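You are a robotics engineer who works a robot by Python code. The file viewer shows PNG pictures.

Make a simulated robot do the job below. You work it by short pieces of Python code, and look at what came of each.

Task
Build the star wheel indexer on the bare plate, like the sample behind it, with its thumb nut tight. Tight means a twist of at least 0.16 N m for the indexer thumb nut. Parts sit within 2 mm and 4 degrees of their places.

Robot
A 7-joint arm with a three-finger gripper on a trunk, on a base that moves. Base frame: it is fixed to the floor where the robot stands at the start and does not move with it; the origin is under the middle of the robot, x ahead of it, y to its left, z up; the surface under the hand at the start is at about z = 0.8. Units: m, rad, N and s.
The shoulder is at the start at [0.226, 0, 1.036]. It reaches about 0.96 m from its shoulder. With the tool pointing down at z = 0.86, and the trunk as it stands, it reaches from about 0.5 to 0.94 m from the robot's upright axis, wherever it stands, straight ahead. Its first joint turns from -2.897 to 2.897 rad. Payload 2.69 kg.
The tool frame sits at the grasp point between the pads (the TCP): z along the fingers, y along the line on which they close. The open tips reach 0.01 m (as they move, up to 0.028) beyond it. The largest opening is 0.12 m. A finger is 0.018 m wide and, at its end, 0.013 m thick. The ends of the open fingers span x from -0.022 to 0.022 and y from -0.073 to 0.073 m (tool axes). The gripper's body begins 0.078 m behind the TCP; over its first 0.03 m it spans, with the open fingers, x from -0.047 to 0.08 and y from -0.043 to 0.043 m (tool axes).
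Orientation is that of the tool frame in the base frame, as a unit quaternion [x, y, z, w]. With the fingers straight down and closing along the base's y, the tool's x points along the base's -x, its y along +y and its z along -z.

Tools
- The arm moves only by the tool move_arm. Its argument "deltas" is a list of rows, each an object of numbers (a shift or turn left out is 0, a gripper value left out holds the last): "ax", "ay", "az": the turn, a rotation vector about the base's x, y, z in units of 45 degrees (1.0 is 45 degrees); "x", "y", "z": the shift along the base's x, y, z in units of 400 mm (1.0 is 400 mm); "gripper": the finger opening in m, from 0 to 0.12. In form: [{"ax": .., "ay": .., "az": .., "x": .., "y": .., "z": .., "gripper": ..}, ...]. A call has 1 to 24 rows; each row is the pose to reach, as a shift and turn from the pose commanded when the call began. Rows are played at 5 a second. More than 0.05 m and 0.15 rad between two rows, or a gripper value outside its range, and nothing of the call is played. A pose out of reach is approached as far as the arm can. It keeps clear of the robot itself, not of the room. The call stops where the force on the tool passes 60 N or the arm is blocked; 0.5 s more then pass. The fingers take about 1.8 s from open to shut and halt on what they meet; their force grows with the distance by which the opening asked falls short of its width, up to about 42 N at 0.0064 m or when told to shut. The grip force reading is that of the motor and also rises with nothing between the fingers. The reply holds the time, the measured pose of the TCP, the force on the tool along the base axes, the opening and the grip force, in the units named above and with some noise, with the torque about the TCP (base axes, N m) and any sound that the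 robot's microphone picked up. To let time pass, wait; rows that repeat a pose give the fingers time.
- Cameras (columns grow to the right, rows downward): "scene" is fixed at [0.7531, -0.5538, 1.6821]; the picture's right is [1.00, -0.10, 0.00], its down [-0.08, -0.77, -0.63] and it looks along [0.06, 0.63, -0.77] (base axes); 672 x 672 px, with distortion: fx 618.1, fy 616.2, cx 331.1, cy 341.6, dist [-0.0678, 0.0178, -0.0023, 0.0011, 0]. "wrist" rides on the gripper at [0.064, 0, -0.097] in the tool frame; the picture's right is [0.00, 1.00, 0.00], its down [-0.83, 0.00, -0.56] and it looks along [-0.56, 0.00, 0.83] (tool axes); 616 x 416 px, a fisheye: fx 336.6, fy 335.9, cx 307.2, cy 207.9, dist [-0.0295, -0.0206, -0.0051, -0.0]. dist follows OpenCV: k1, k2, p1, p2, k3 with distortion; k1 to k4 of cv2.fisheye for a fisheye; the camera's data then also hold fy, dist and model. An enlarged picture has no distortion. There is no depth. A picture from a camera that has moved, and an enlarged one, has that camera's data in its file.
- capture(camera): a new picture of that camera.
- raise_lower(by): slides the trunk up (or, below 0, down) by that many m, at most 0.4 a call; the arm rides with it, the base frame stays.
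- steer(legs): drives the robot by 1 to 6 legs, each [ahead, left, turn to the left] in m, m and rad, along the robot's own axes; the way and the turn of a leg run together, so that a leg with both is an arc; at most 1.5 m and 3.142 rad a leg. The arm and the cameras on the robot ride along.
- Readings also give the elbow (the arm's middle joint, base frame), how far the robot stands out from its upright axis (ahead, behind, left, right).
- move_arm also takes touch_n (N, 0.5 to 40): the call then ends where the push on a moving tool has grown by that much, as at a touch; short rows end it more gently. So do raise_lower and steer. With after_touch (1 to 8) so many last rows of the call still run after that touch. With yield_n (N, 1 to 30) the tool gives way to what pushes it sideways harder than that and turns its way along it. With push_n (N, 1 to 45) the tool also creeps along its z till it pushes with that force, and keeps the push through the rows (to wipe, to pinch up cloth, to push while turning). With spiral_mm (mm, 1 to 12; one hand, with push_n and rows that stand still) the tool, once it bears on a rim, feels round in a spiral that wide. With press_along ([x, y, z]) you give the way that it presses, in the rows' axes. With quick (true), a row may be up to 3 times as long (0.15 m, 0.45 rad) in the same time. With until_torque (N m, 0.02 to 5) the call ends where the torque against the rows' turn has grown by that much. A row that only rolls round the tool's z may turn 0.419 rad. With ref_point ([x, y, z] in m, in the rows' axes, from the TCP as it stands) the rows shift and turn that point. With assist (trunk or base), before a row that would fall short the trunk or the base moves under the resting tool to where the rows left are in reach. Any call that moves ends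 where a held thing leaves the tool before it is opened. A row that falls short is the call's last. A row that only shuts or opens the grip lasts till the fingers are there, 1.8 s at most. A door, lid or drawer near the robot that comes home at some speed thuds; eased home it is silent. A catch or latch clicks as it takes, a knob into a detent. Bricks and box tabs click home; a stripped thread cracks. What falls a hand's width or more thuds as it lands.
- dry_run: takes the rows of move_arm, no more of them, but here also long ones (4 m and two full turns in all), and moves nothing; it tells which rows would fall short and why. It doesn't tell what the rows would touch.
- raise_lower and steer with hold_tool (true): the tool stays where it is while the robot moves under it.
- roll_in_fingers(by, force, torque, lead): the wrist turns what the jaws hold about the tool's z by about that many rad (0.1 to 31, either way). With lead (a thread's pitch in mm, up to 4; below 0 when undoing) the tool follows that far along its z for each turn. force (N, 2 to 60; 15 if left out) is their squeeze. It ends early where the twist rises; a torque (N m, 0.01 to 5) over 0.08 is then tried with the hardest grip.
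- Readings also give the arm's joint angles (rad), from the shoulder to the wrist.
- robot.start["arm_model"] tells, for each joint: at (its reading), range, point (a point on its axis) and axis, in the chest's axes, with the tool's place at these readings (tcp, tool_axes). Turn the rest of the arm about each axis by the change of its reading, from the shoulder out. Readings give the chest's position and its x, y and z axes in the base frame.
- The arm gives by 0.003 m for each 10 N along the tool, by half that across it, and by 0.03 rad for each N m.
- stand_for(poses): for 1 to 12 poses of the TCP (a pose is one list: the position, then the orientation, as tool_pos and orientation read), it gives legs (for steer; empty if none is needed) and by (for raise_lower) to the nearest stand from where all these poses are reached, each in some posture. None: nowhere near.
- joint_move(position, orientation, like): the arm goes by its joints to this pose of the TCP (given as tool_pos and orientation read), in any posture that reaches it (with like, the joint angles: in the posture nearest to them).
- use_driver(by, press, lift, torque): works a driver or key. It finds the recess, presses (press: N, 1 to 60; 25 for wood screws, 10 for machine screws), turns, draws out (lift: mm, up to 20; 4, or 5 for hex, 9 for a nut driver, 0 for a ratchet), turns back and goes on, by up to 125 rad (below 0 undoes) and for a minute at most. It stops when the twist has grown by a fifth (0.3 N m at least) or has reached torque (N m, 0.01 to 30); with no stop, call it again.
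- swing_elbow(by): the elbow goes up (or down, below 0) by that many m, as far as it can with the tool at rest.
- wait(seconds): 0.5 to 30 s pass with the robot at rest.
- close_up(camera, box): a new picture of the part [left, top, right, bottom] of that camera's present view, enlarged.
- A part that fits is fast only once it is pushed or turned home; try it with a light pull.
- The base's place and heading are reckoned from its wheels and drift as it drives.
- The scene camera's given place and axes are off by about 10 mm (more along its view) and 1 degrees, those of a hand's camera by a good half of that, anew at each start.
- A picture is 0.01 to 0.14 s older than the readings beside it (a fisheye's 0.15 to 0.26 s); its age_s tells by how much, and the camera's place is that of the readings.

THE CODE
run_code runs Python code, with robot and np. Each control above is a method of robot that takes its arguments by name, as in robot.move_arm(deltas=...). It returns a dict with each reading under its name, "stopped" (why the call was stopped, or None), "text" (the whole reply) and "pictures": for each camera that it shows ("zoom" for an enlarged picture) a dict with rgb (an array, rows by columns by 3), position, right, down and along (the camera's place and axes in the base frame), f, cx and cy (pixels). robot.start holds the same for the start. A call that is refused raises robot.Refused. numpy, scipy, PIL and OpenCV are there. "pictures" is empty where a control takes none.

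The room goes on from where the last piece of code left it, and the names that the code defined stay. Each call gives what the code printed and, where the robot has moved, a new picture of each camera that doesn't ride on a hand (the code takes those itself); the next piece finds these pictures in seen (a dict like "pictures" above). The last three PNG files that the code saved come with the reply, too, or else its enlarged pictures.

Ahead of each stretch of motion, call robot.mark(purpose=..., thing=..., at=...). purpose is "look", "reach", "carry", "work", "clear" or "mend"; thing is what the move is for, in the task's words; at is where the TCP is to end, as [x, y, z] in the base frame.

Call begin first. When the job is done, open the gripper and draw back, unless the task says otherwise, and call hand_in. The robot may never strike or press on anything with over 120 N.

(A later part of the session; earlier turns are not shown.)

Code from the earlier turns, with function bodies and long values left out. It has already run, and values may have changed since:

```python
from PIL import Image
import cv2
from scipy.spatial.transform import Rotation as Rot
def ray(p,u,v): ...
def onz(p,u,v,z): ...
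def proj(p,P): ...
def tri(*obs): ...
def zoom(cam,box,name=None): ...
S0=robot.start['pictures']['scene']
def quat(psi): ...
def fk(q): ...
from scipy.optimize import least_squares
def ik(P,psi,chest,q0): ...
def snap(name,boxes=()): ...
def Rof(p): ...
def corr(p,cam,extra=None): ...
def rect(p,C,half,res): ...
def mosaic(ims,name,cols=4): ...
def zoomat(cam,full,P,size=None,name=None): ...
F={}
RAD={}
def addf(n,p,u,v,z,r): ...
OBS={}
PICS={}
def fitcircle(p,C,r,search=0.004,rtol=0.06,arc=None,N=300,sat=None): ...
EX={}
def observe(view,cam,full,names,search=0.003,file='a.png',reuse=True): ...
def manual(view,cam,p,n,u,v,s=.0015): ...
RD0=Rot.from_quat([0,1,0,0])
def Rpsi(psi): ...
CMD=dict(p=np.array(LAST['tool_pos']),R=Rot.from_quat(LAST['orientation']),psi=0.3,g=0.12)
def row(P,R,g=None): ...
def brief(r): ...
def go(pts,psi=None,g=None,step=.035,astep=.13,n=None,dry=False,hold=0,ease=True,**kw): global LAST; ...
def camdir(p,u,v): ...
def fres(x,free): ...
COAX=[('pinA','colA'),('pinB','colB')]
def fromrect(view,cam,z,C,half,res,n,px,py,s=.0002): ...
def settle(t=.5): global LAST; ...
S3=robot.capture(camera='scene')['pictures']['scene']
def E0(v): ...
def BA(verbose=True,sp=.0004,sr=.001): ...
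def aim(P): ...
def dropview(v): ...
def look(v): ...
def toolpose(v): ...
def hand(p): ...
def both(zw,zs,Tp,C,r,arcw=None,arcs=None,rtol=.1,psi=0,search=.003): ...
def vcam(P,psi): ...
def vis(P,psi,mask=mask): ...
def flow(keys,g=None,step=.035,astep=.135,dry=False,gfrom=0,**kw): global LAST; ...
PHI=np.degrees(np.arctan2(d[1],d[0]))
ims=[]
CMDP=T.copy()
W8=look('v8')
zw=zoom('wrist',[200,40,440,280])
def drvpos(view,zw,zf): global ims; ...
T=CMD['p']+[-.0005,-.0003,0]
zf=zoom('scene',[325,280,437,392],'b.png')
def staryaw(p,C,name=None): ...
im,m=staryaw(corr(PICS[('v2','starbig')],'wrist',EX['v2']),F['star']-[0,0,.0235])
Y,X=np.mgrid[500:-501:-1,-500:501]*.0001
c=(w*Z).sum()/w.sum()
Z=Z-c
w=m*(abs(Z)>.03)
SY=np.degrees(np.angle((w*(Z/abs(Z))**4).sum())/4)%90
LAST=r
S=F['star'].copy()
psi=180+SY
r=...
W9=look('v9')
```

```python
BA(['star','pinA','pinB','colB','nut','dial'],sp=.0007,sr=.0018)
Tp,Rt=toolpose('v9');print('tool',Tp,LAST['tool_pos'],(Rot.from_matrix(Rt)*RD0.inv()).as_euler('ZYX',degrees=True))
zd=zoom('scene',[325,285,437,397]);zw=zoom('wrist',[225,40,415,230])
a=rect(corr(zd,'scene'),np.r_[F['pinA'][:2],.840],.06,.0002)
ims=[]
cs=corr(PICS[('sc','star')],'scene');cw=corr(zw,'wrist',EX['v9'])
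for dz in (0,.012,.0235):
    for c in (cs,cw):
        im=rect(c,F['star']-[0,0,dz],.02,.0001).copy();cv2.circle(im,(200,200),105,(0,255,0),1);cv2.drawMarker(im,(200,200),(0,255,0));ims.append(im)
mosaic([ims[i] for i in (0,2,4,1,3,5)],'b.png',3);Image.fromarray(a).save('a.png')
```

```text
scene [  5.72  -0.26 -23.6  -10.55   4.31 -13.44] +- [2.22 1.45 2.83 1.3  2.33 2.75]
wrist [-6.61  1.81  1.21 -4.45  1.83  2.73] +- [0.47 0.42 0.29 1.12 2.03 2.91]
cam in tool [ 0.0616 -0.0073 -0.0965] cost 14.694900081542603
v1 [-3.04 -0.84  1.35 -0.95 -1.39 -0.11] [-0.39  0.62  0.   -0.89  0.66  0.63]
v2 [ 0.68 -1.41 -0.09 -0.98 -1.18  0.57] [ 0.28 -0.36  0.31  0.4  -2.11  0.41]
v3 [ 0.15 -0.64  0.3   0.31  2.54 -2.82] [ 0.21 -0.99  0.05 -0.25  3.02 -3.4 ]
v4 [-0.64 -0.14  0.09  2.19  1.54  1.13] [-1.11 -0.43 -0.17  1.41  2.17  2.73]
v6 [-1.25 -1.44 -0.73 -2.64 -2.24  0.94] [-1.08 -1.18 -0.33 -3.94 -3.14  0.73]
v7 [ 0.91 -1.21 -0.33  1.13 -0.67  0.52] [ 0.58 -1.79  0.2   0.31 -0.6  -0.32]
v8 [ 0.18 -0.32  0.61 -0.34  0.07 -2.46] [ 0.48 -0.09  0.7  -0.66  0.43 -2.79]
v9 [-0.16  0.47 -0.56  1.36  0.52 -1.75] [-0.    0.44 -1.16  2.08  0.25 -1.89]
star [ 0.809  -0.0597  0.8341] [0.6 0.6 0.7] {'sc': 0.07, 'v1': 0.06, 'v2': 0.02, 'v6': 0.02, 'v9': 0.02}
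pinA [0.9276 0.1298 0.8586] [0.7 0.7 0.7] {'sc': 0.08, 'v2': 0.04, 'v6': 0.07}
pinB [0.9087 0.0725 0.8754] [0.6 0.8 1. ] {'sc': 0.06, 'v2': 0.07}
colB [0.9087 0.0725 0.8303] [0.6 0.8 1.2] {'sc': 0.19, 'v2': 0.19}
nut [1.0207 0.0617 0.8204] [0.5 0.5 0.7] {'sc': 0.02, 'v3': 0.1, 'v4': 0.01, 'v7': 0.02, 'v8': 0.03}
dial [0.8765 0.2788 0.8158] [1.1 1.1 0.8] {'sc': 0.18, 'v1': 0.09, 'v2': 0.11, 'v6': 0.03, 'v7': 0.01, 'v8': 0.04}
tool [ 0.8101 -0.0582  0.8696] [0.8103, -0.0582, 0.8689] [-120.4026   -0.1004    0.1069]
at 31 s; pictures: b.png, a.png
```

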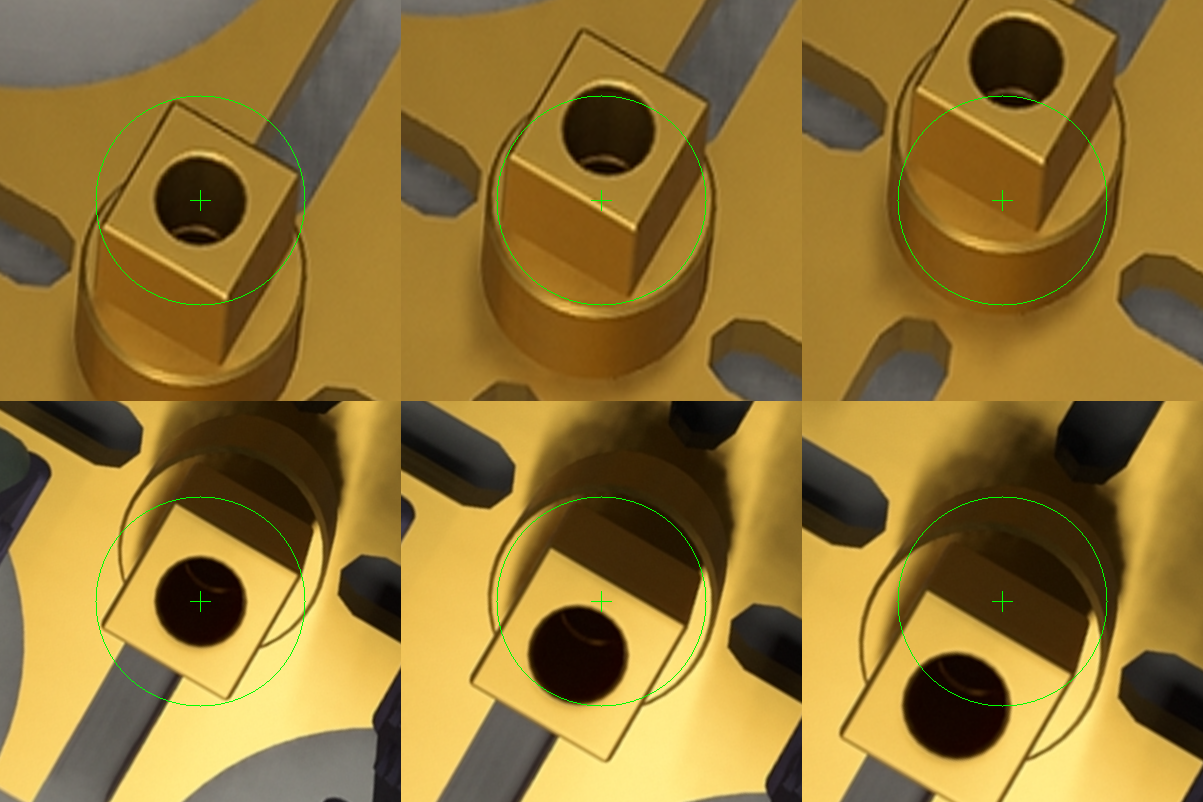

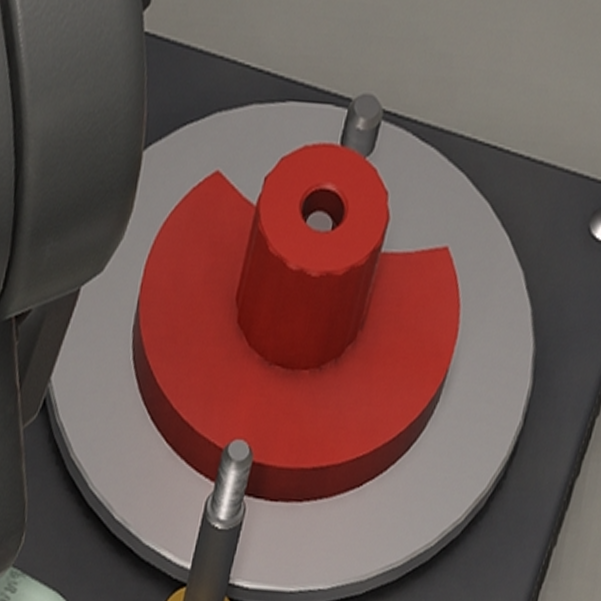

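```python
T=np.r_[F['star'][:2],.8448]+CMD['p']-Tp
r=go([T],None,.028,step=.01)
r=robot.move_arm(deltas=[{'gripper':0.0}]);LAST=r;brief(r)
W10=look('v10')
zw=zoom('wrist',[215,50,425,260],'a.png')
zf=zoom('scene',[272,375,384,487],'b.png')
```

```text
{'stopped': None, 'clock': 31.7, 'tool_pos': [0.8086, -0.0602, 0.8455], 'orientation': [0.868, 0.496, -0.001, 0.001], 'force': [0.4, -0.4, -0.4], 'moment': [0.0, -0.03, -0.02], 'gripper_width': 0.0277, 'grip_force': 0.1, 'joint angles': [-0.942, 1.883, 1.606, 2.189, 1.332, 1.363, -2.25], 'elbow': [0.6494, 0.2586, 1.1447], 'chest position': [0.3229, -0.0006, 1.0364]}
{'stopped': None, 'clock': 32.7, 'tool_pos': [0.808, -0.06, 0.8468], 'orientation': [0.868, 0.496, 0.0, 0.001], 'force': [0.3, 0.7, 2.9], 'moment': [-0.02, 0.01, 0.03], 'gripper_width': 0.0153, 'grip_force': 38.4, 'joint angles': [-0.942, 1.885, 1.602, 2.189, 1.33, 1.365, -2.25], 'elbow': [0.6519, 0.2582, 1.1456], 'chest position': [0.3227, -0.0006, 1.0364]}
{'stopped': None, 'clock': 33.2, 'tool_pos': [0.808, -0.06, 0.8468], 'orientation': [0.868, 0.496, 0.0, 0.001], 'force': [-0.2, 0.1, 3.5], 'moment': [0.03, 0.01, 0.02], 'gripper_width': 0.0153, 'grip_force': 41.9, 'joint angles': [-0.942, 1.885, 1.602, 2.189, 1.33, 1.365, -2.25], 'elbow': [0.6519, 0.2582, 1.1456], 'chest position': [0.3227, -0.0006, 1.0364]}
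E0 [-0.91  0.69  1.54  3.35 -1.34 -0.6 ]
at 33 s; pictures: scene, w.png, a.png, b.png
```

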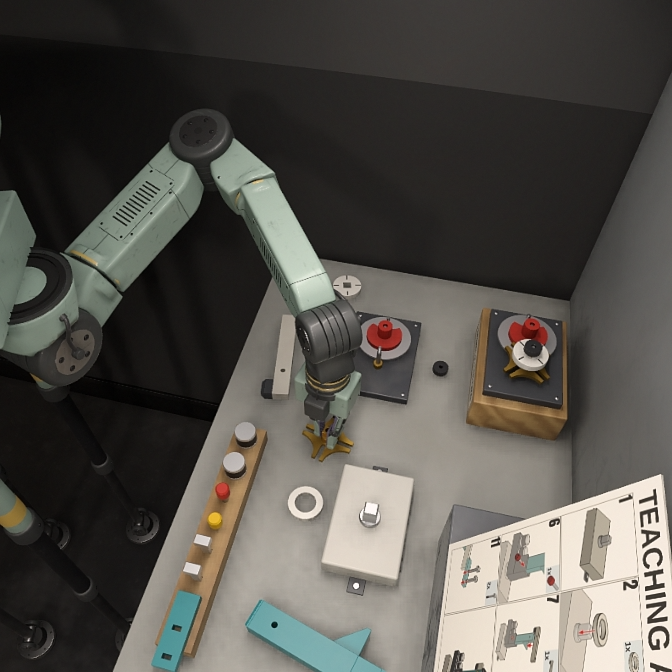

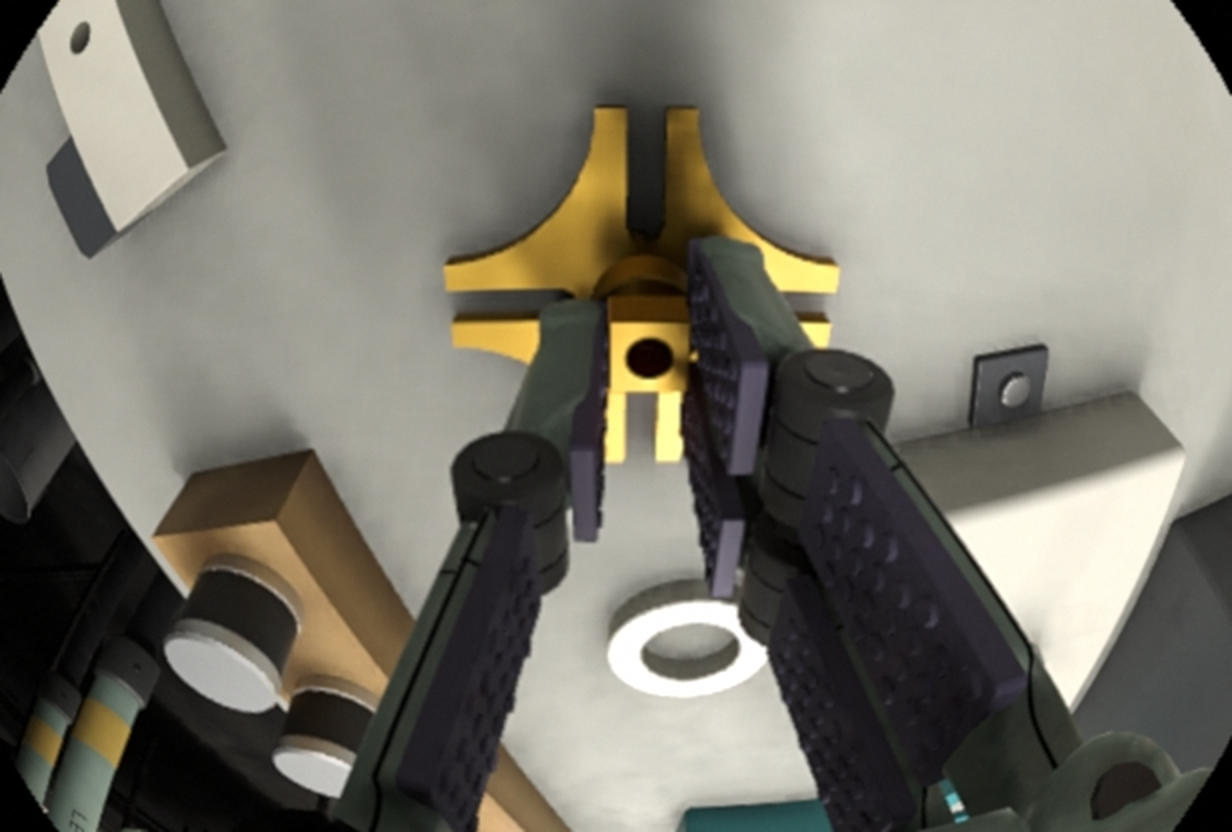

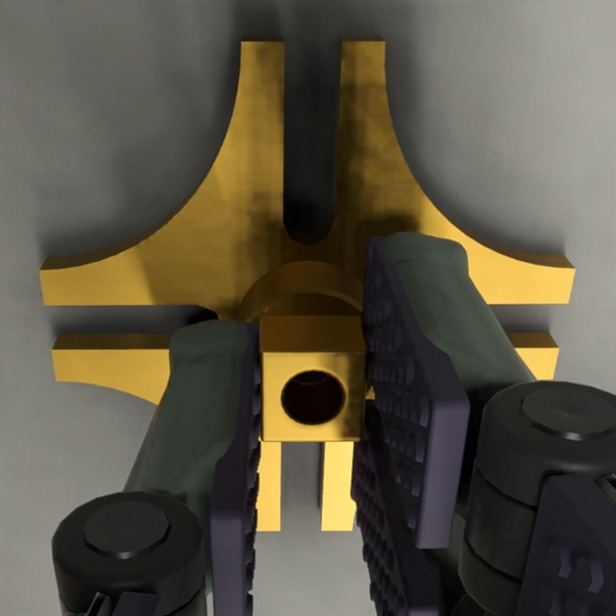

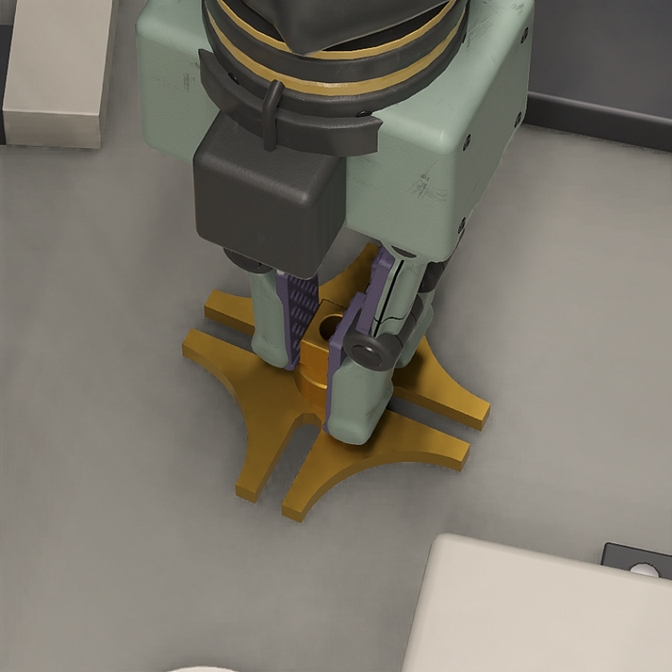

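```python
B=F['pinB'].copy();psi=PHI+135;ZW10=zw
robot.mark(purpose='carry',thing='star wheel',at=[float(B[0]),float(B[1]),0.873])
p0=CMD['p'];r=flow([[p0[0],p0[1],p0[2]+.02,CMD['psi']],[.83,-.03,.925,CMD['psi']-10],[.89,.05,.943,psi+3],[B[0]+.0015,B[1]+.0008,.929,psi]],step=.03)
W11=look('v11');print(CMD['p']-LAST['tool_pos'])
F['drvA']=np.r_[F['pinA'][:2],.8621];RAD['drvA']=.0042;COAX.append(('drvA','pinA'))
PICS[('sc','drvA')]=zd;observe('sc','scene',S3,['drvA'])
observe('v11','wrist',W11,['p1','p2','p3','p4','dial','nut','bar','drvA'])
zw=zoom('wrist',[215,50,425,260],'c.png');zf=zoom('scene',[322,275,434,387],'b.png')
```

```text
{'stopped': None, 'clock': 35.5, 'tool_pos': [0.9104, 0.0714, 0.9243], 'orientation': [0.973, 0.232, 0.002, -0.001], 'force': [0.4, 0.8, -1.9], 'moment': [0.0, 0.07, -0.02], 'gripper_width': 0.0153, 'grip_force': 42.3, 'joint angles': [-1.056, 1.801, 1.44, 1.782, 1.321, 1.646, -1.215], 'elbow': [0.6228, 0.2891, 1.1214], 'chest position': [0.3233, 0.0008, 1.0363]}
{'stopped': None, 'clock': 36.0, 'tool_pos': [0.9101, 0.0712, 0.9247], 'orientation': [0.973, 0.232, 0.001, -0.001], 'force': [0.0, -0.3, -1.5], 'moment': [0.01, -0.01, 0.03], 'gripper_width': 0.0153, 'grip_force': 41.4, 'joint angles': [-1.054, 1.801, 1.44, 1.782, 1.318, 1.648, -1.213], 'elbow': [0.6228, 0.2891, 1.1214], 'chest position': [0.3233, 0.0008, 1.0363]}
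E0 [-1.52  0.88 -0.15  3.09 -2.43 -2.19]
[0.0001 0.0021 0.0043]
sc drvA [ 0.05 -0.43] 4.21 1.17
v11 p1 [-0.51  0.75] 3.55 0.56
p2 out
v11 p3 [-0.56 -0.23] 3.5 0.3
v11 p4 [ 0.08 -0.01] 3.41 0.61
v11 dial [-0.65  1.16] 28.16 1.21
nut out
v11 bar [-0.4   0.49] 3.8 0.64
v11 drvA [-0.23  0.28] 4.17 0.8
at 36 s; pictures: scene, a.png, c.png, b.png
```

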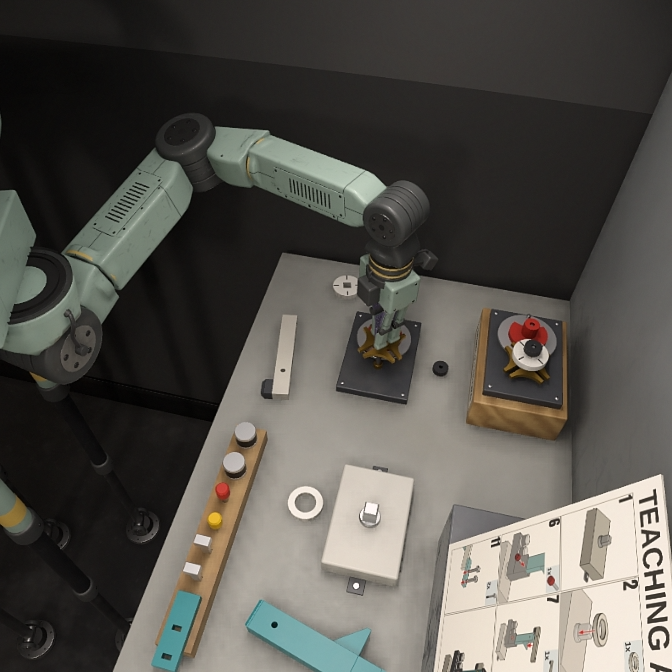

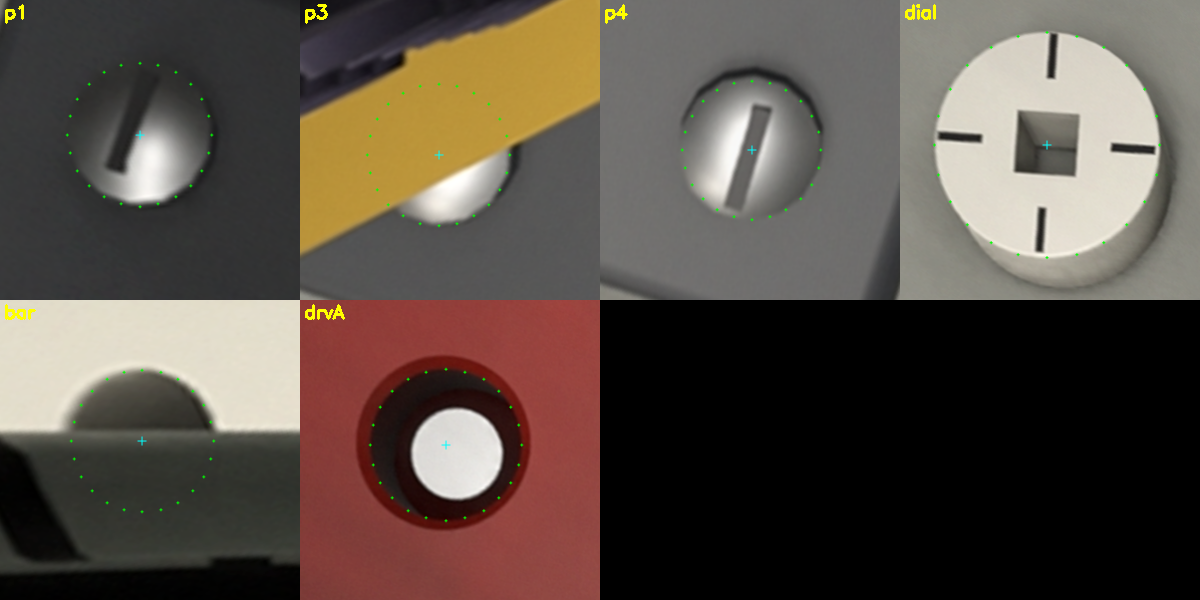

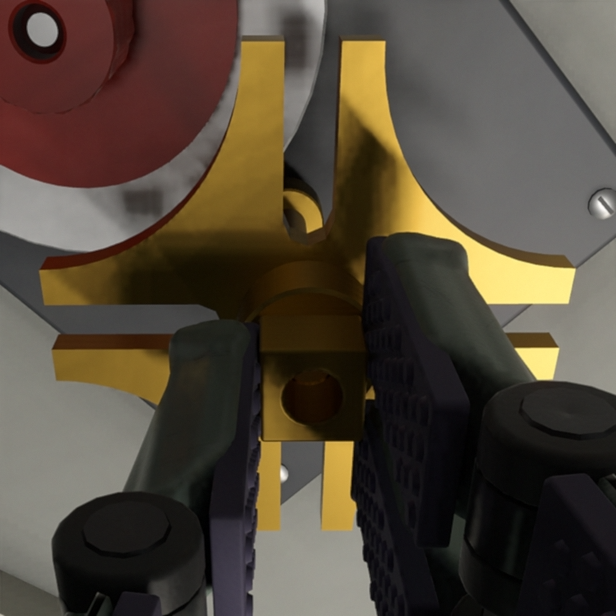

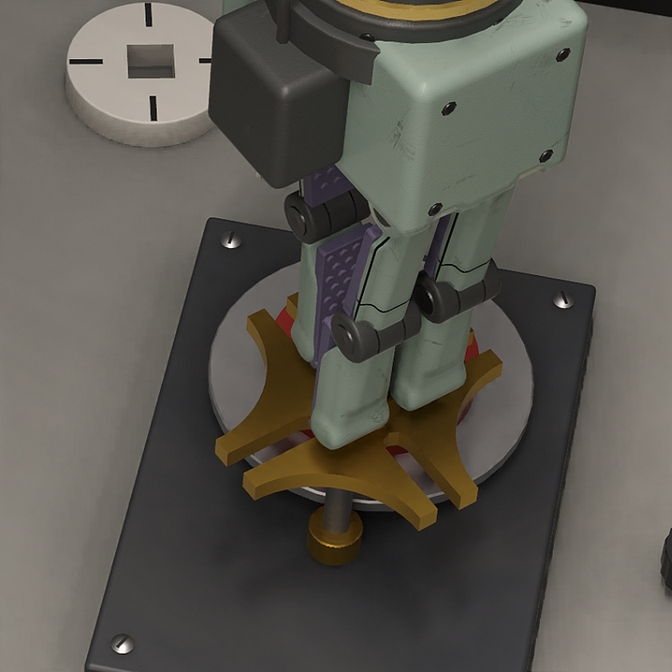

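```python
for n in ('p3','bar'):OBS.pop(('v11',n))
PICS[('v11','pinA')]=PICS[('v11','drvA')];observe('v11','wrist',W11,['pinA'])
BA(['pinA','pinB','colB','drvA','p1','p4'],sp=.0007,sr=.0018)
Tp,Rt=toolpose('v11');print('tool',Tp,LAST['tool_pos'],(Rot.from_matrix(Rt)*RD0.inv()).as_euler('ZYX',degrees=True))
# star corners in hand frame
cor=[(('-L','-b'),(241,41)),(('-L','-a'),(284,41)),(('-L','a'),(341.5,41)),(('-L','b'),(385,41)),(('-b','-L'),(39,270)),(('-a','-L'),(43,304)),(('a','-L'),(53,349)),(('b','-L'),(56,380)),(('-b','L'),(575,270)),(('-a','L'),(569,303)),(('a','L'),(558,347)),(('L','-a'),(281,530)),(('L','a'),(322,530))]
hz=hand(zw)
def sres(x):
    L,a,b=x[5:8];R=Rot.from_rotvec(x[2:5]);env=dict(L=L,a=a,b=b)
    P=R.apply([[eval(c[0],env),eval(c[1],env),0] for c,_ in cor])+[x[0],x[1],-.0366]
    return (proj(hz,P)-np.array([u for _,u in cor])).ravel()
s=least_squares(sres,[0,0,0,0,0,.0415,.004,.009],x_scale=1e-3);print(s.x*1000,np.std(s.fun));SX=s.x
P,rr,sc,v=fitcircle(hand(ZW10),np.array([0,0,-.0127]),.0044,.002);print(P*1000,rr)
H2W=Rt@RD0.as_matrix().T;Cw=H2W@np.r_[SX[:2],-.0366]+Tp;print('star centre',Cw,F['pinB'])
L,a,b=SX[5:8];pts=np.array([[sx*L,y,0] for sx in(1,-1) for y in(-b,-a,a,b)]+[[y,sx*L,0] for sx in(1,-1) for y in(-b,-a,a,b)])
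Pw=(H2W@(Rot.from_rotvec(SX[2:5]).apply(pts)).T).T+Cw
im=cv2.resize(zf['rgb'][270:560,200:520],None,fx=4,fy=4,interpolation=cv2.INTER_CUBIC)
for u,v in proj(corr(zf,'scene'),Pw): cv2.circle(im,(int((u-200+.5)*4),int((v-270+.5)*4)),3,(0,255,0),-1)
Image.fromarray(im).save('a.png')
```

```text
v11 pinA [-0.35  0.32] 2.59 2.03
scene [  5.63  -0.14 -23.7  -10.36   4.4  -13.43] +- [2.22 1.43 2.79 1.27 2.32 2.68]
wrist [-6.62  1.79  1.2  -4.59  1.91  2.93] +- [0.46 0.42 0.29 1.07 2.   2.83]
cam in tool [ 0.0616 -0.0073 -0.0965] cost 15.825041400789239
v1 [-3.04 -0.89  1.39 -0.91 -1.3  -0.04] [-0.39  0.62  0.   -0.89  0.66  0.63]
v11 [-1.32  0.74 -0.75  2.13 -2.14 -2.62] [-1.52  0.88 -0.15  3.09 -2.43 -2.19]
v2 [ 0.7  -1.46 -0.   -0.95 -1.09  0.63] [ 0.28 -0.36  0.31  0.4  -2.11  0.41]
v3 [ 0.14 -0.65  0.35  0.35  2.52 -2.82] [ 0.21 -0.99  0.05 -0.25  3.02 -3.4 ]
v4 [-0.62 -0.14  0.14  2.26  1.53  1.16] [-1.11 -0.43 -0.17  1.41  2.17  2.73]
v6 [-1.27 -1.46 -0.62 -2.58 -2.44  1.01] [-1.08 -1.18 -0.33 -3.94 -3.14  0.73]
v7 [ 0.93 -1.18 -0.19  1.26 -0.62  0.77] [ 0.58 -1.79  0.2   0.31 -0.6  -0.32]
v8 [ 0.19 -0.3   0.75 -0.21  0.11 -2.21] [ 0.48 -0.09  0.7  -0.66  0.43 -2.79]
v9 [-0.16  0.46 -0.44  1.52  0.58 -1.64] [-0.    0.44 -1.16  2.08  0.25 -1.89]
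pinA [0.9276 0.1298 0.8589] [0.6 0.6 0.6] {'sc': 0.09, 'v2': 0.06, 'v6': 0.08, 'v11': 0.03}
pinB [0.9087 0.0725 0.8756] [0.6 0.8 1. ] {'sc': 0.06, 'v2': 0.06}
colB [0.9087 0.0724 0.8305] [0.6 0.8 1.1] {'sc': 0.19, 'v2': 0.19}
drvA [0.9277 0.1297 0.8619] [0.6 0.6 0.7] {'sc': 0.07, 'v11': 0.03}
p1 [0.8927 0.194  0.8211] [0.8 0.8 0.7] {'sc': 0.16, 'v1': 0.29, 'v2': 0.4, 'v6': 0.02, 'v7': 0.11, 'v8': 0.17, 'v11': 0.04}
p4 [0.9436 0.0084 0.8212] [0.4 0.4 0.7] {'sc': 0.28, 'v4': 0.27, 'v7': 0.12, 'v8': 0.06, 'v11': 0.18}
tool [0.9103 0.071  0.9241] [0.9101, 0.0712, 0.9247] [-153.2028    0.0983   -0.0435]
[-1.0601 -0.3745  1.7124  3.6848  4.3839 42.9725  4.0219  9.9189] 0.655840142182349
[ -0.7793  -0.35   -12.7   ] 0.004535234958965961
star centre [0.9111 0.0719 0.8875] [0.9087 0.0725 0.8756]
at 36 s; pictures: a.png
```

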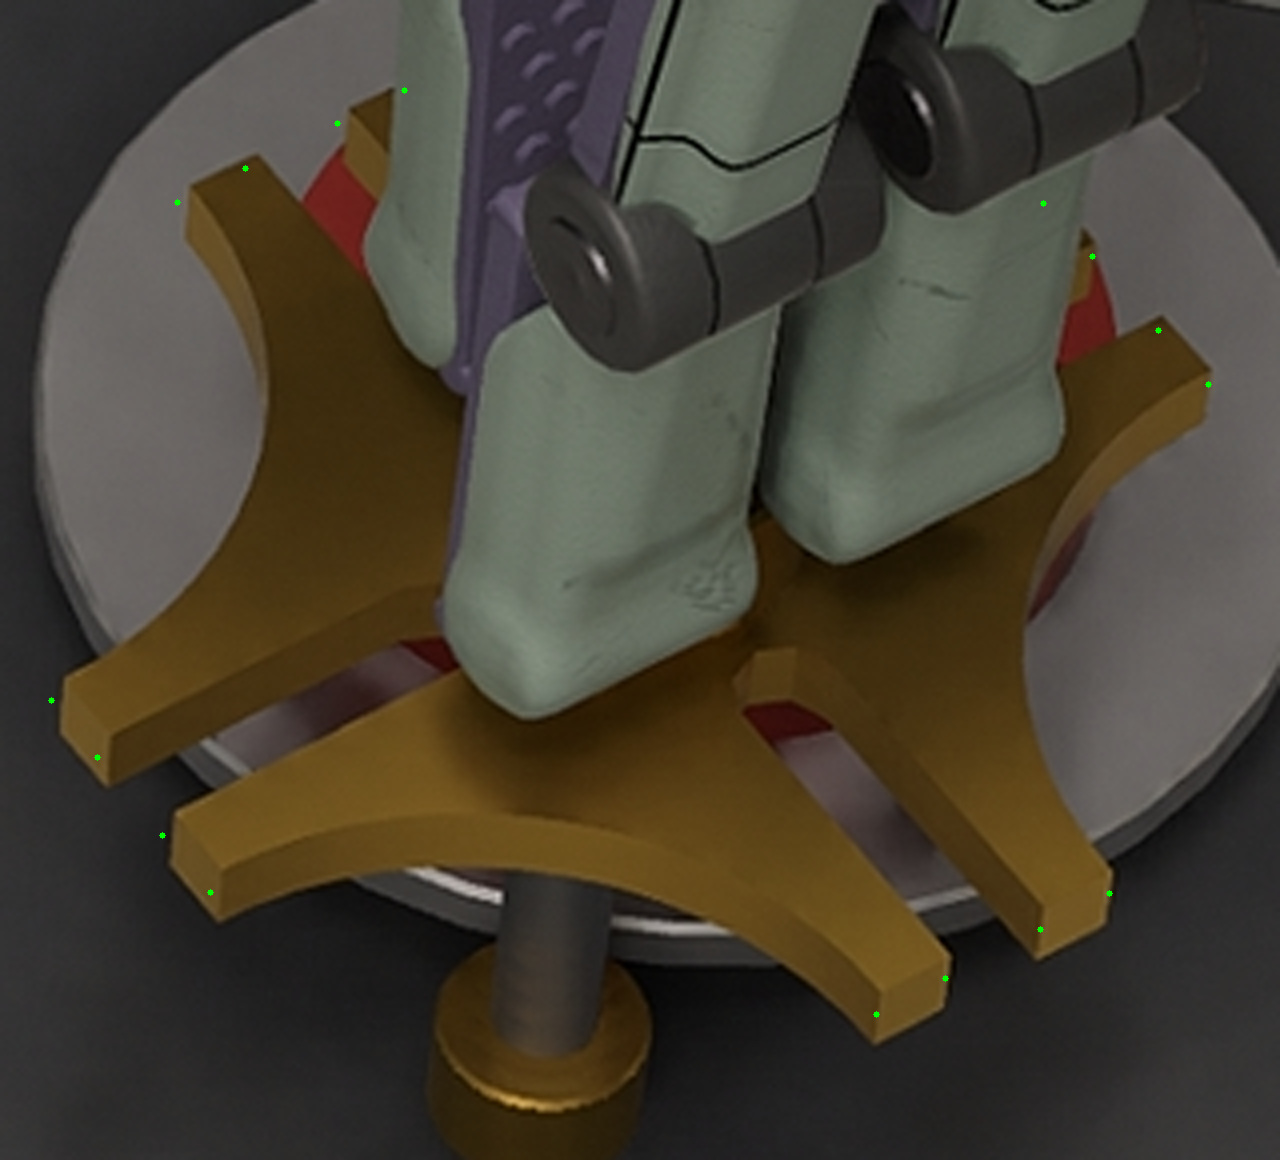

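```python
sc_=np.array([(191,187),(258,154),(349,108),(64,679),(109,735),(174,812),(221,869),(880,989),(949,955),(1043,905),(1112,870),(1162,316),(1212,370)])/4-.5+[200,270]
cz=corr(zf,'scene');uv=proj(cz,Pw);idx=[np.linalg.norm(uv-u,axis=1).argmin() for u in sc_]
def sres(x):
    L,a,b=x[5:8];R=Rot.from_rotvec(x[2:5]);env=dict(L=L,a=a,b=b);c=np.array([x[0],x[1],x[8]])
    P=R.apply([[eval(k[0],env),eval(k[1],env),0] for k,_ in cor])+c
    pts=np.array([[sx*L,y,0] for sx in(1,-1) for y in(-b,-a,a,b)]+[[y,sx*L,0] for sx in(1,-1) for y in(-b,-a,a,b)])
    Pw=(H2W@(R.apply(pts)+c).T).T+Tp
    return np.r_[(proj(hz,P)-np.array([u for _,u in cor])).ravel(),(proj(cz,Pw)[idx]-sc_).ravel()]
s=least_squares(sres,np.r_[SX,-.036],x_scale=1e-3);print(s.x*1000,np.std(s.fun))
Cw=H2W@np.r_[s.x[:2],s.x[8]]+Tp;print(Cw,F['pinB'],F['pinB']-Cw)
print('yaw',(Rot.from_matrix(H2W)*Rot.from_rotvec(s.x[2:5])).as_euler('ZYX',degrees=True),PHI+135-360)
```

```text
[ -1.7311  -0.482    1.6387   2.1203   3.6182  42.4847   3.9838   9.8239
 -35.0801] 0.5313073297729227
[0.9116 0.0722 0.8891] [0.9087 0.0725 0.8756] [-0.0029  0.0002 -0.0135]
yaw [-152.9955    0.2198    0.051 ] -153.31141860847083
at 36 s; pictures: none, as the robot has not moved
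```

```python
goal=Tp+[-.0027,.0003,0]
T=CMD['p']+[-.0027,.0003,0];R=Rot.from_euler('z',-.3,degrees=True)*CMD['R']
r=robot.move_arm(deltas=[row(T-[0,0,d],R) for d in (.003,.006,.010,.014)],touch_n=7);LAST=r;brief(r)
assert not r['stopped']
CMD.update(p=T-[0,0,.014],R=R,psi=CMD['psi']-.3)
e=(goal-np.array(r['tool_pos']))[:2];print(e)
T=CMD['p']+np.r_[np.clip(.7*e,-.001,.001),0]
r=robot.move_arm(deltas=[row(T,R)]*15,push_n=9);LAST=r;print(r['text'])
CMD['p']=np.r_[T[:2],r['tool_pos'][2]-.003]
zf=zoom('scene',[322,290,434,402],'b.png');zw=zoom('wrist',[170,0,450,280],'c.png')
```

```text
{'stopped': None, 'clock': 37.1, 'tool_pos': [0.9068, 0.0733, 0.9101], 'orientation': [0.974, 0.228, 0.0, -0.001], 'force': [0.9, -0.8, -2.9], 'moment': [0.02, -0.02, 0.0], 'gripper_width': 0.0153, 'grip_force': 41.7, 'joint angles': [-1.065, 1.785, 1.456, 1.803, 1.337, 1.63, -1.21], 'elbow': [0.6256, 0.2913, 1.1175], 'chest position': [0.3234, 0.0009, 1.0363]}
[ 0.0008 -0.002 ]
clock: 40.3
tool_pos: [0.9071, 0.0727, 0.8714]
orientation: [0.974, 0.228, 0.001, 0.0]
force: [-0.9, 0.2, 6.5]
mean force: [-0.28, -0.25, -1.15]
moment: [-0.01, 0.1, 0.0]
gripper_width: 0.0153
grip_force: 42.2
joint angles: [-1.065, 1.738, 1.52, 1.829, 1.396, 1.576, -1.222]
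elbow: [0.6224, 0.2943, 1.0973]
joints allow a turn about the tool's z of: [4.189, -1.92]
trunk travel left (down, up): [-0.614, -0.001]
robot x, y, heading: [0.1946, -0.0005, 0.003]
stands out: [0.795, 0.306, 0.365, 0.306]
chest position: [0.3225, 0.0006, 1.0374]
chest axes: [[1.0, 0.0051, 0.0007], [-0.0051, 1.0, 0.0], [-0.0007, 0.0, 1.0]]
at 40 s; pictures: scene, b.png, c.png
```

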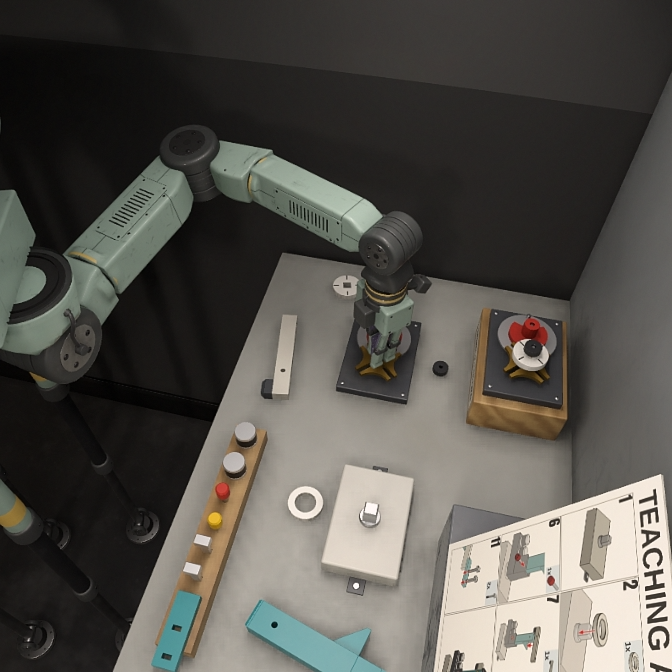

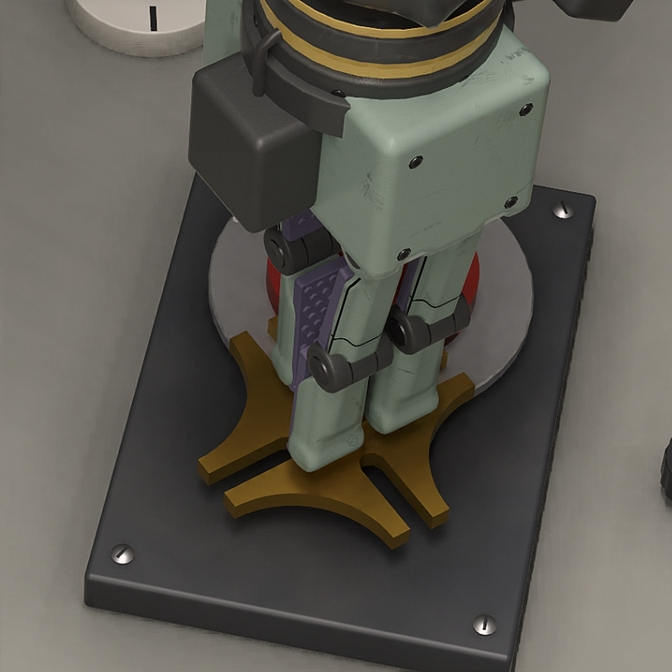

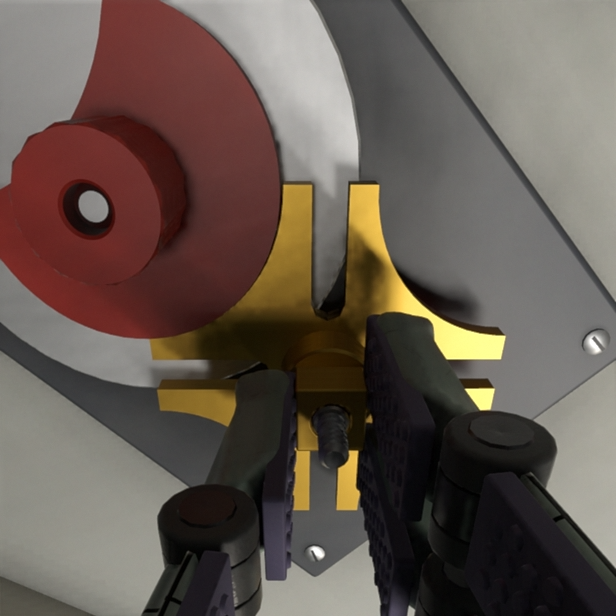

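```python
def dialyaw(p,C):
    im=rect(p,C,.03,.0001);g=im.mean(2);Y,X=np.mgrid[300:-301:-1,-300:301]*.0001;Z=X+1j*Y;ring=(abs(Z)>.018)&(abs(Z)<.026)
    w=ring*(g<.5*np.median(g[ring]));return np.degrees(np.angle((w*(Z/(abs(Z)+1e-9))**4).sum())/4)%90,im
ims=[]
for v in ('v7','v8','v11','sc'):
    cam='scene' if v=='sc' else 'wrist';y,im=dialyaw(corr(PICS[(v,'dial')],cam,EX.get(v)),F['dial']);print(v,y);ims.append(im)
    if v=='v8':DY=y
for v in ('v8','sc'):
    im=rect(corr(PICS[(v,'dial')],'scene' if v=='sc' else 'wrist',EX.get(v)),np.r_[F['dial'][:2],.8057],.03,.0001).copy();cv2.circle(im,(300,300),280,(0,255,0));ims.append(im)
mosaic(ims[1:2]+ims[3:],'b.png',2)
cS=corr(S0,'scene');e1=np.array([np.sin(np.radians(PHI)),-np.cos(np.radians(PHI)),0]);e2=np.array([-e1[1],e1[0],0])
print('table edge',onz(cS,283,253,.8057)@e2,'wall',onz(cS,212,421,0)@e2,'dial',F['dial']@e2)
robot.mark(purpose='clear',thing='star wheel',at=[0.908,0.0725,0.905])
r=robot.move_arm(deltas=[{'gripper':0.028}]);LAST=r;brief(r)
D=F['dial'].copy();psi=90+DY
robot.mark(purpose='reach',thing='indexer dial',at=[float(D[0]),float(D[1]),0.828])
r=flow([[*CMD['p'][:2],.902,CMD['psi']],[.902,.12,.918,CMD['psi']-7],[.882,.245,.895,psi+4],[D[0]+.001,D[1]+.001,.856,psi]],g=.076,gfrom=1,step=.03)
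W12=look('v12');print(CMD['p']-LAST['tool_pos'])
observe('v12','wrist',W12,['dial','p1','p2','drvA','pinB'])
```

```text
v7 86.04031605276963
v8 86.04873030596147
v11 86.11923150107583
sc 86.10537203743729
table edge 0.6098326181724196 wall 0.6242228000228138 dial 0.5400481159901355
{'stopped': None, 'clock': 41.3, 'tool_pos': [0.9075, 0.0724, 0.8711], 'orientation': [0.974, 0.228, 0.0, -0.001], 'force': [0.6, 0.6, 0.7], 'moment': [-0.02, 0.03, -0.01], 'gripper_width': 0.0275, 'grip_force': 0.0, 'joint angles': [-1.065, 1.738, 1.52, 1.829, 1.396, 1.576, -1.222], 'elbow': [0.6224, 0.2943, 1.0973], 'chest position': [0.3217, 0.001, 1.0361]}
{'stopped': None, 'clock': 43.7, 'tool_pos': [0.8776, 0.2795, 0.8547], 'orientation': [0.999, -0.036, -0.001, -0.001], 'force': [-0.2, 0.4, -0.3], 'moment': [-0.02, 0.03, 0.01], 'gripper_width': 0.0753, 'grip_force': 0.1, 'joint angles': [-1.379, 1.658, 1.517, 1.667, 1.48, 1.621, -0.216], 'elbow': [0.5214, 0.3462, 1.0698], 'chest position': [0.3216, 0.0009, 1.0361]}
{'stopped': None, 'clock': 44.2, 'tool_pos': [0.8776, 0.2793, 0.855], 'orientation': [0.999, -0.035, -0.001, -0.002], 'force': [-0.1, -0.2, 0.4], 'moment': [-0.01, 0.0, -0.02], 'gripper_width': 0.0753, 'grip_force': 0.2, 'joint angles': [-1.379, 1.66, 1.515, 1.669, 1.48, 1.621, -0.22], 'elbow': [0.5214, 0.3462, 1.0698], 'chest position': [0.3216, 0.0009, 1.0361]}
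E0 [-0.13  1.64  0.27  0.53 -3.57 -1.06]
[-0.0001  0.0005  0.001 ]
v12 dial [0.88 0.22] 27.95 0.87
v12 p1 [0.54 0.25] 3.43 0.58
p2 out
drvA out
pinB out
at 44 s; pictures: scene, b.png, w.png, a.png
```

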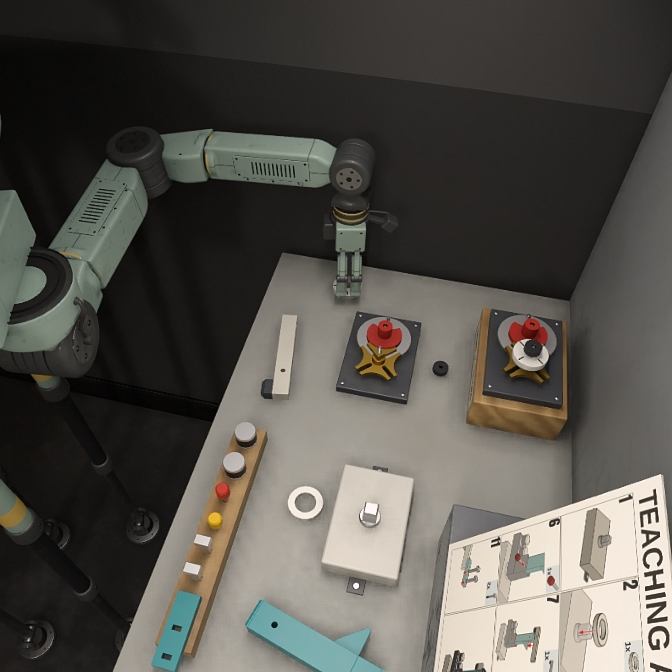

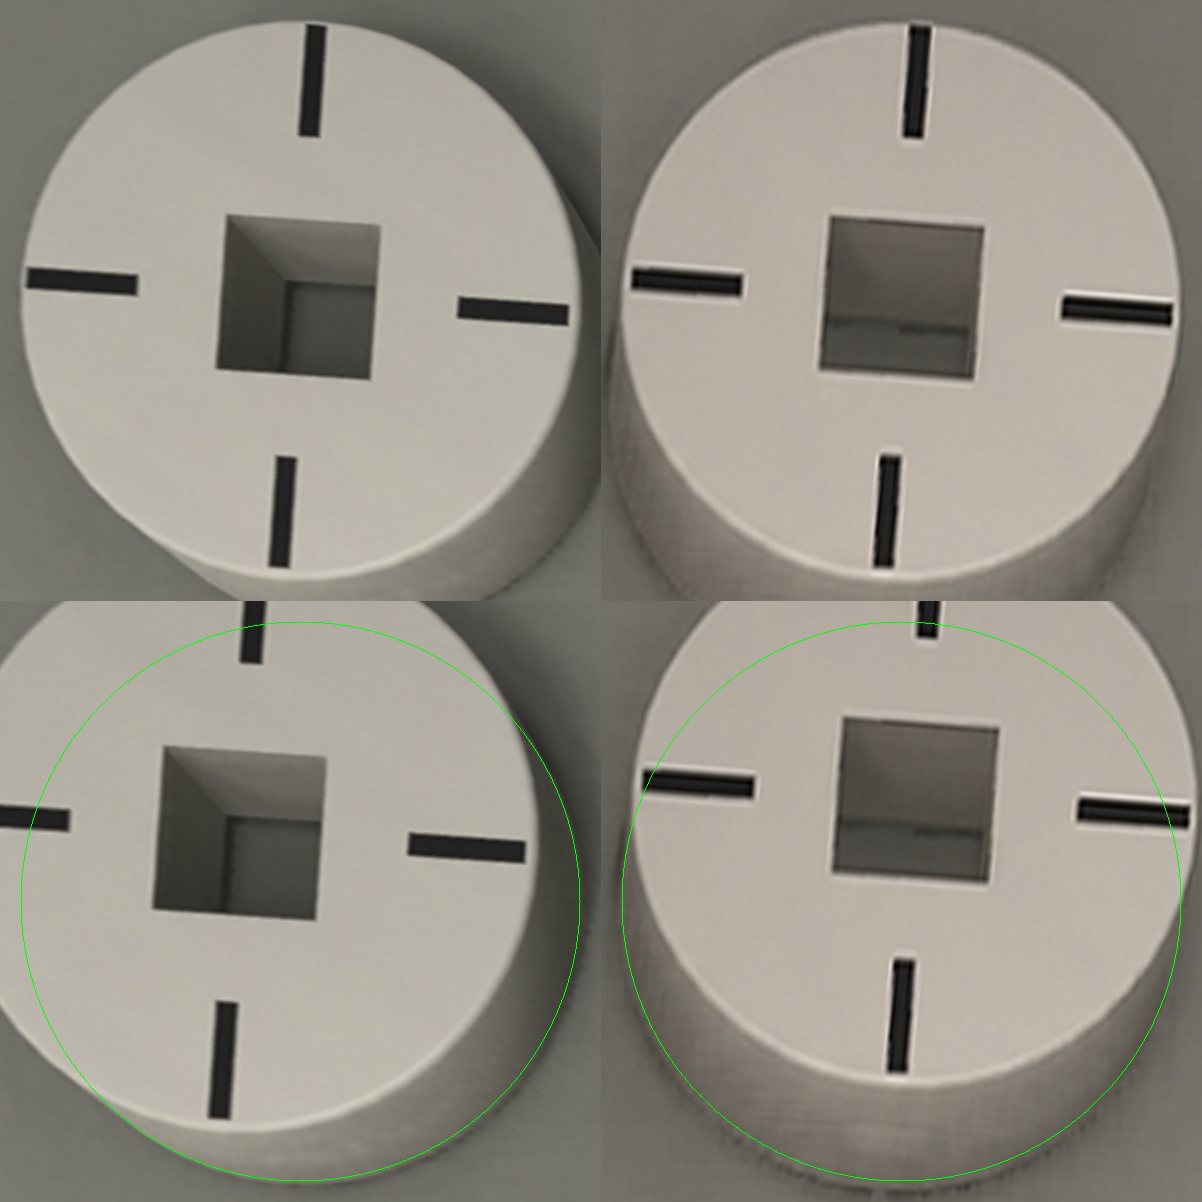

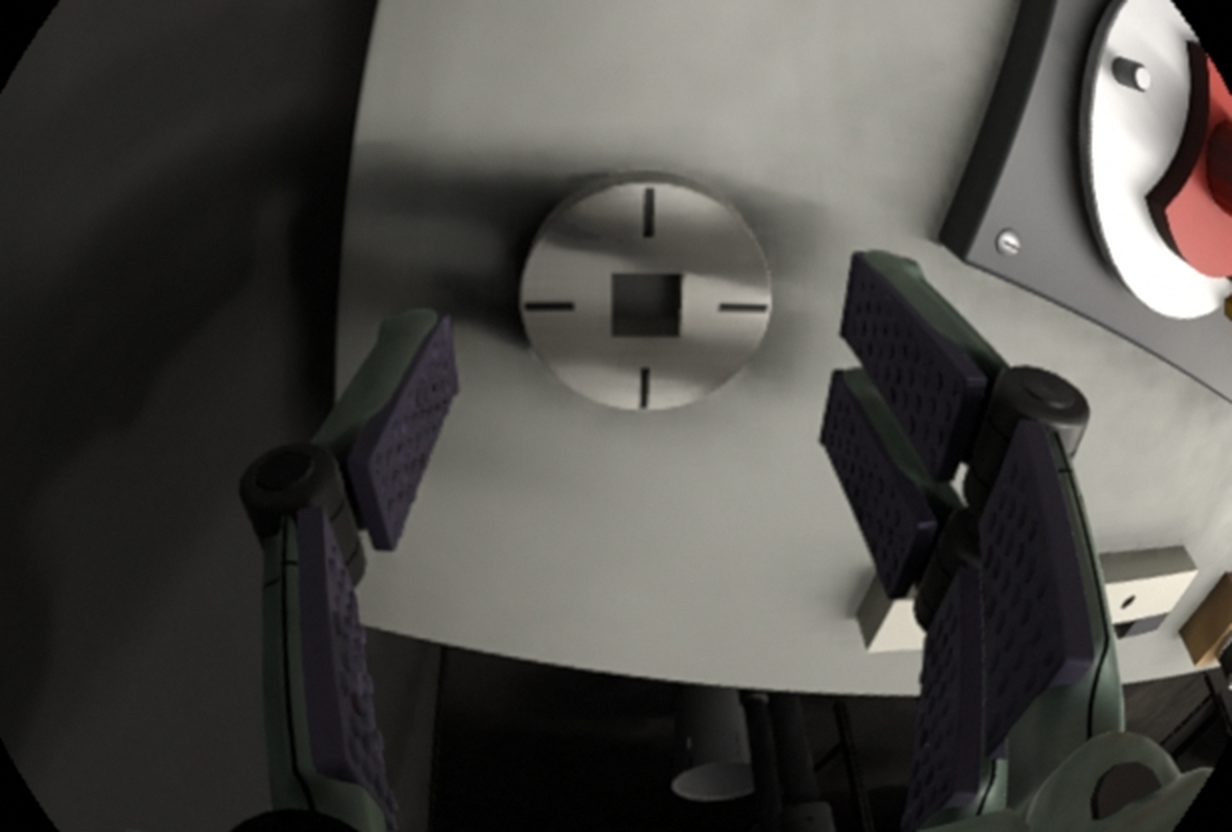

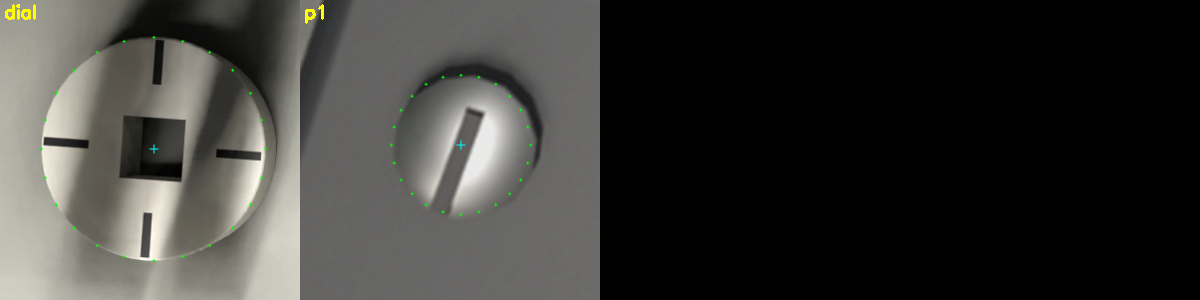

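```python
ZP12=zoom('scene',[322,296,434,408])
a=rect(corr(ZP12,'scene'),np.r_[F['pinB'][:2],.8365],.06,.0002).copy()
for k in range(4):
    t=np.radians(PHI+45+90*k)
    for y in (-.0098,-.004,.004,.0098):
        q=Rot.from_euler('z',t).apply([.0425,y,0])/.0002;cv2.circle(a,(int(round(300+q[0])),int(round(300-q[1]))),2,(0,255,0),-1)
b=rect(corr(ZP12,'scene'),np.r_[F['pinB'][:2],.8595],.015,.00005).copy()
for k in range(4):
    q=Rot.from_euler('z',np.radians(PHI+45+90*k)).apply([.007,.007,0])/.00005;cv2.circle(b,(int(round(300+q[0])),int(round(300-q[1]))),3,(0,255,0),-1)
mosaic([a,b],'b.png',2)
BA(['dial'],sp=.0007,sr=.0018);Tp,Rt=toolpose('v12');print(Tp)
T=np.r_[F['dial'][:2],.8272]+CMD['p']-Tp
r=go([T],None,.068,step=.012)
r=robot.move_arm(deltas=[{'gripper':0.048}]);LAST=r;brief(r)
W13=look('v13')
ZW13=zoom('wrist',[225,70,425,270],'a.png')
```

```text
scene [  5.15  -0.33 -23.25 -10.47   5.06 -12.67] +- [1.98 1.41 2.28 1.26 2.   2.25]
wrist [-6.53  1.75  1.17 -4.59  1.38  3.74] +- [0.42 0.38 0.27 1.06 1.71 2.32]
cam in tool [ 0.0617 -0.0072 -0.0965] cost 16.28605719990775
v1 [-3.13 -0.57  1.3  -1.03 -1.33 -0.09] [-0.39  0.62  0.   -0.89  0.66  0.63]
v11 [-1.24  0.72 -0.79  2.07 -2.24 -2.71] [-1.52  0.88 -0.15  3.09 -2.43 -2.19]
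v12 [-0.38  1.44  0.4   0.64 -2.66 -0.53] [-0.13  1.64  0.27  0.53 -3.57 -1.06]
v2 [ 0.75 -1.33 -0.09 -1.04 -1.12  0.6 ] [ 0.28 -0.36  0.31  0.4  -2.11  0.41]
v3 [ 0.09 -0.72  0.33  0.29  2.57 -2.81] [ 0.21 -0.99  0.05 -0.25  3.02 -3.4 ]
v4 [-0.63 -0.17  0.12  2.22  1.54  1.14] [-1.11 -0.43 -0.17  1.41  2.17  2.73]
v6 [-1.26 -1.4  -0.66 -2.66 -2.52  0.95] [-1.08 -1.18 -0.33 -3.94 -3.14  0.73]
v7 [ 1.05 -1.23 -0.22  1.16 -0.77  0.69] [ 0.58 -1.79  0.2   0.31 -0.6  -0.32]
v8 [ 0.31 -0.34  0.72 -0.31 -0.04 -2.28] [ 0.48 -0.09  0.7  -0.66  0.43 -2.79]
v9 [-0.15  0.55 -0.46  1.55  0.56 -1.72] [-0.    0.44 -1.16  2.08  0.25 -1.89]
dial [0.8769 0.2788 0.816 ] [0.9 0.8 0.6] {'sc': 0.18, 'v1': 0.1, 'v2': 0.11, 'v6': 0.01, 'v7': 0.01, 'v8': 0.05, 'v11': 0.03, 'v12': 0.05}
[0.8773 0.2791 0.8552]
{'stopped': None, 'clock': 46.1, 'tool_pos': [0.8772, 0.2801, 0.8257], 'orientation': [0.999, -0.035, -0.001, -0.002], 'force': [0.9, 0.9, 0.2], 'moment': [0.0, 0.01, 0.01], 'gripper_width': 0.0676, 'grip_force': 0.1, 'joint angles': [-1.382, 1.616, 1.546, 1.679, 1.525, 1.595, -0.223], 'elbow': [0.5221, 0.3459, 1.0531], 'chest position': [0.3228, 0.0007, 1.0356]}
{'stopped': None, 'clock': 47.4, 'tool_pos': [0.8777, 0.2791, 0.8263], 'orientation': [0.999, -0.036, -0.001, -0.001], 'force': [0.2, -0.1, 3.2], 'moment': [-0.02, 0.02, 0.01], 'gripper_width': 0.055, 'grip_force': 40.9, 'joint angles': [-1.382, 1.616, 1.543, 1.677, 1.524, 1.595, -0.22], 'elbow': [0.5247, 0.3511, 1.0533], 'chest position': [0.3227, 0.0006, 1.0357]}
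{'stopped': None, 'clock': 47.9, 'tool_pos': [0.8777, 0.2791, 0.8263], 'orientation': [0.999, -0.036, -0.001, -0.001], 'force': [-0.2, 0.1, 2.5], 'moment': [0.01, 0.04, 0.0], 'gripper_width': 0.055, 'grip_force': 40.6, 'joint angles': [-1.382, 1.616, 1.543, 1.677, 1.524, 1.595, -0.22], 'elbow': [0.5247, 0.3511, 1.0533], 'chest position': [0.3227, 0.0006, 1.0357]}
E0 [ 0.47  0.01 -0.73 -0.43  1.17 -1.81]
at 48 s; pictures: scene, b.png, w.png, a.png
```

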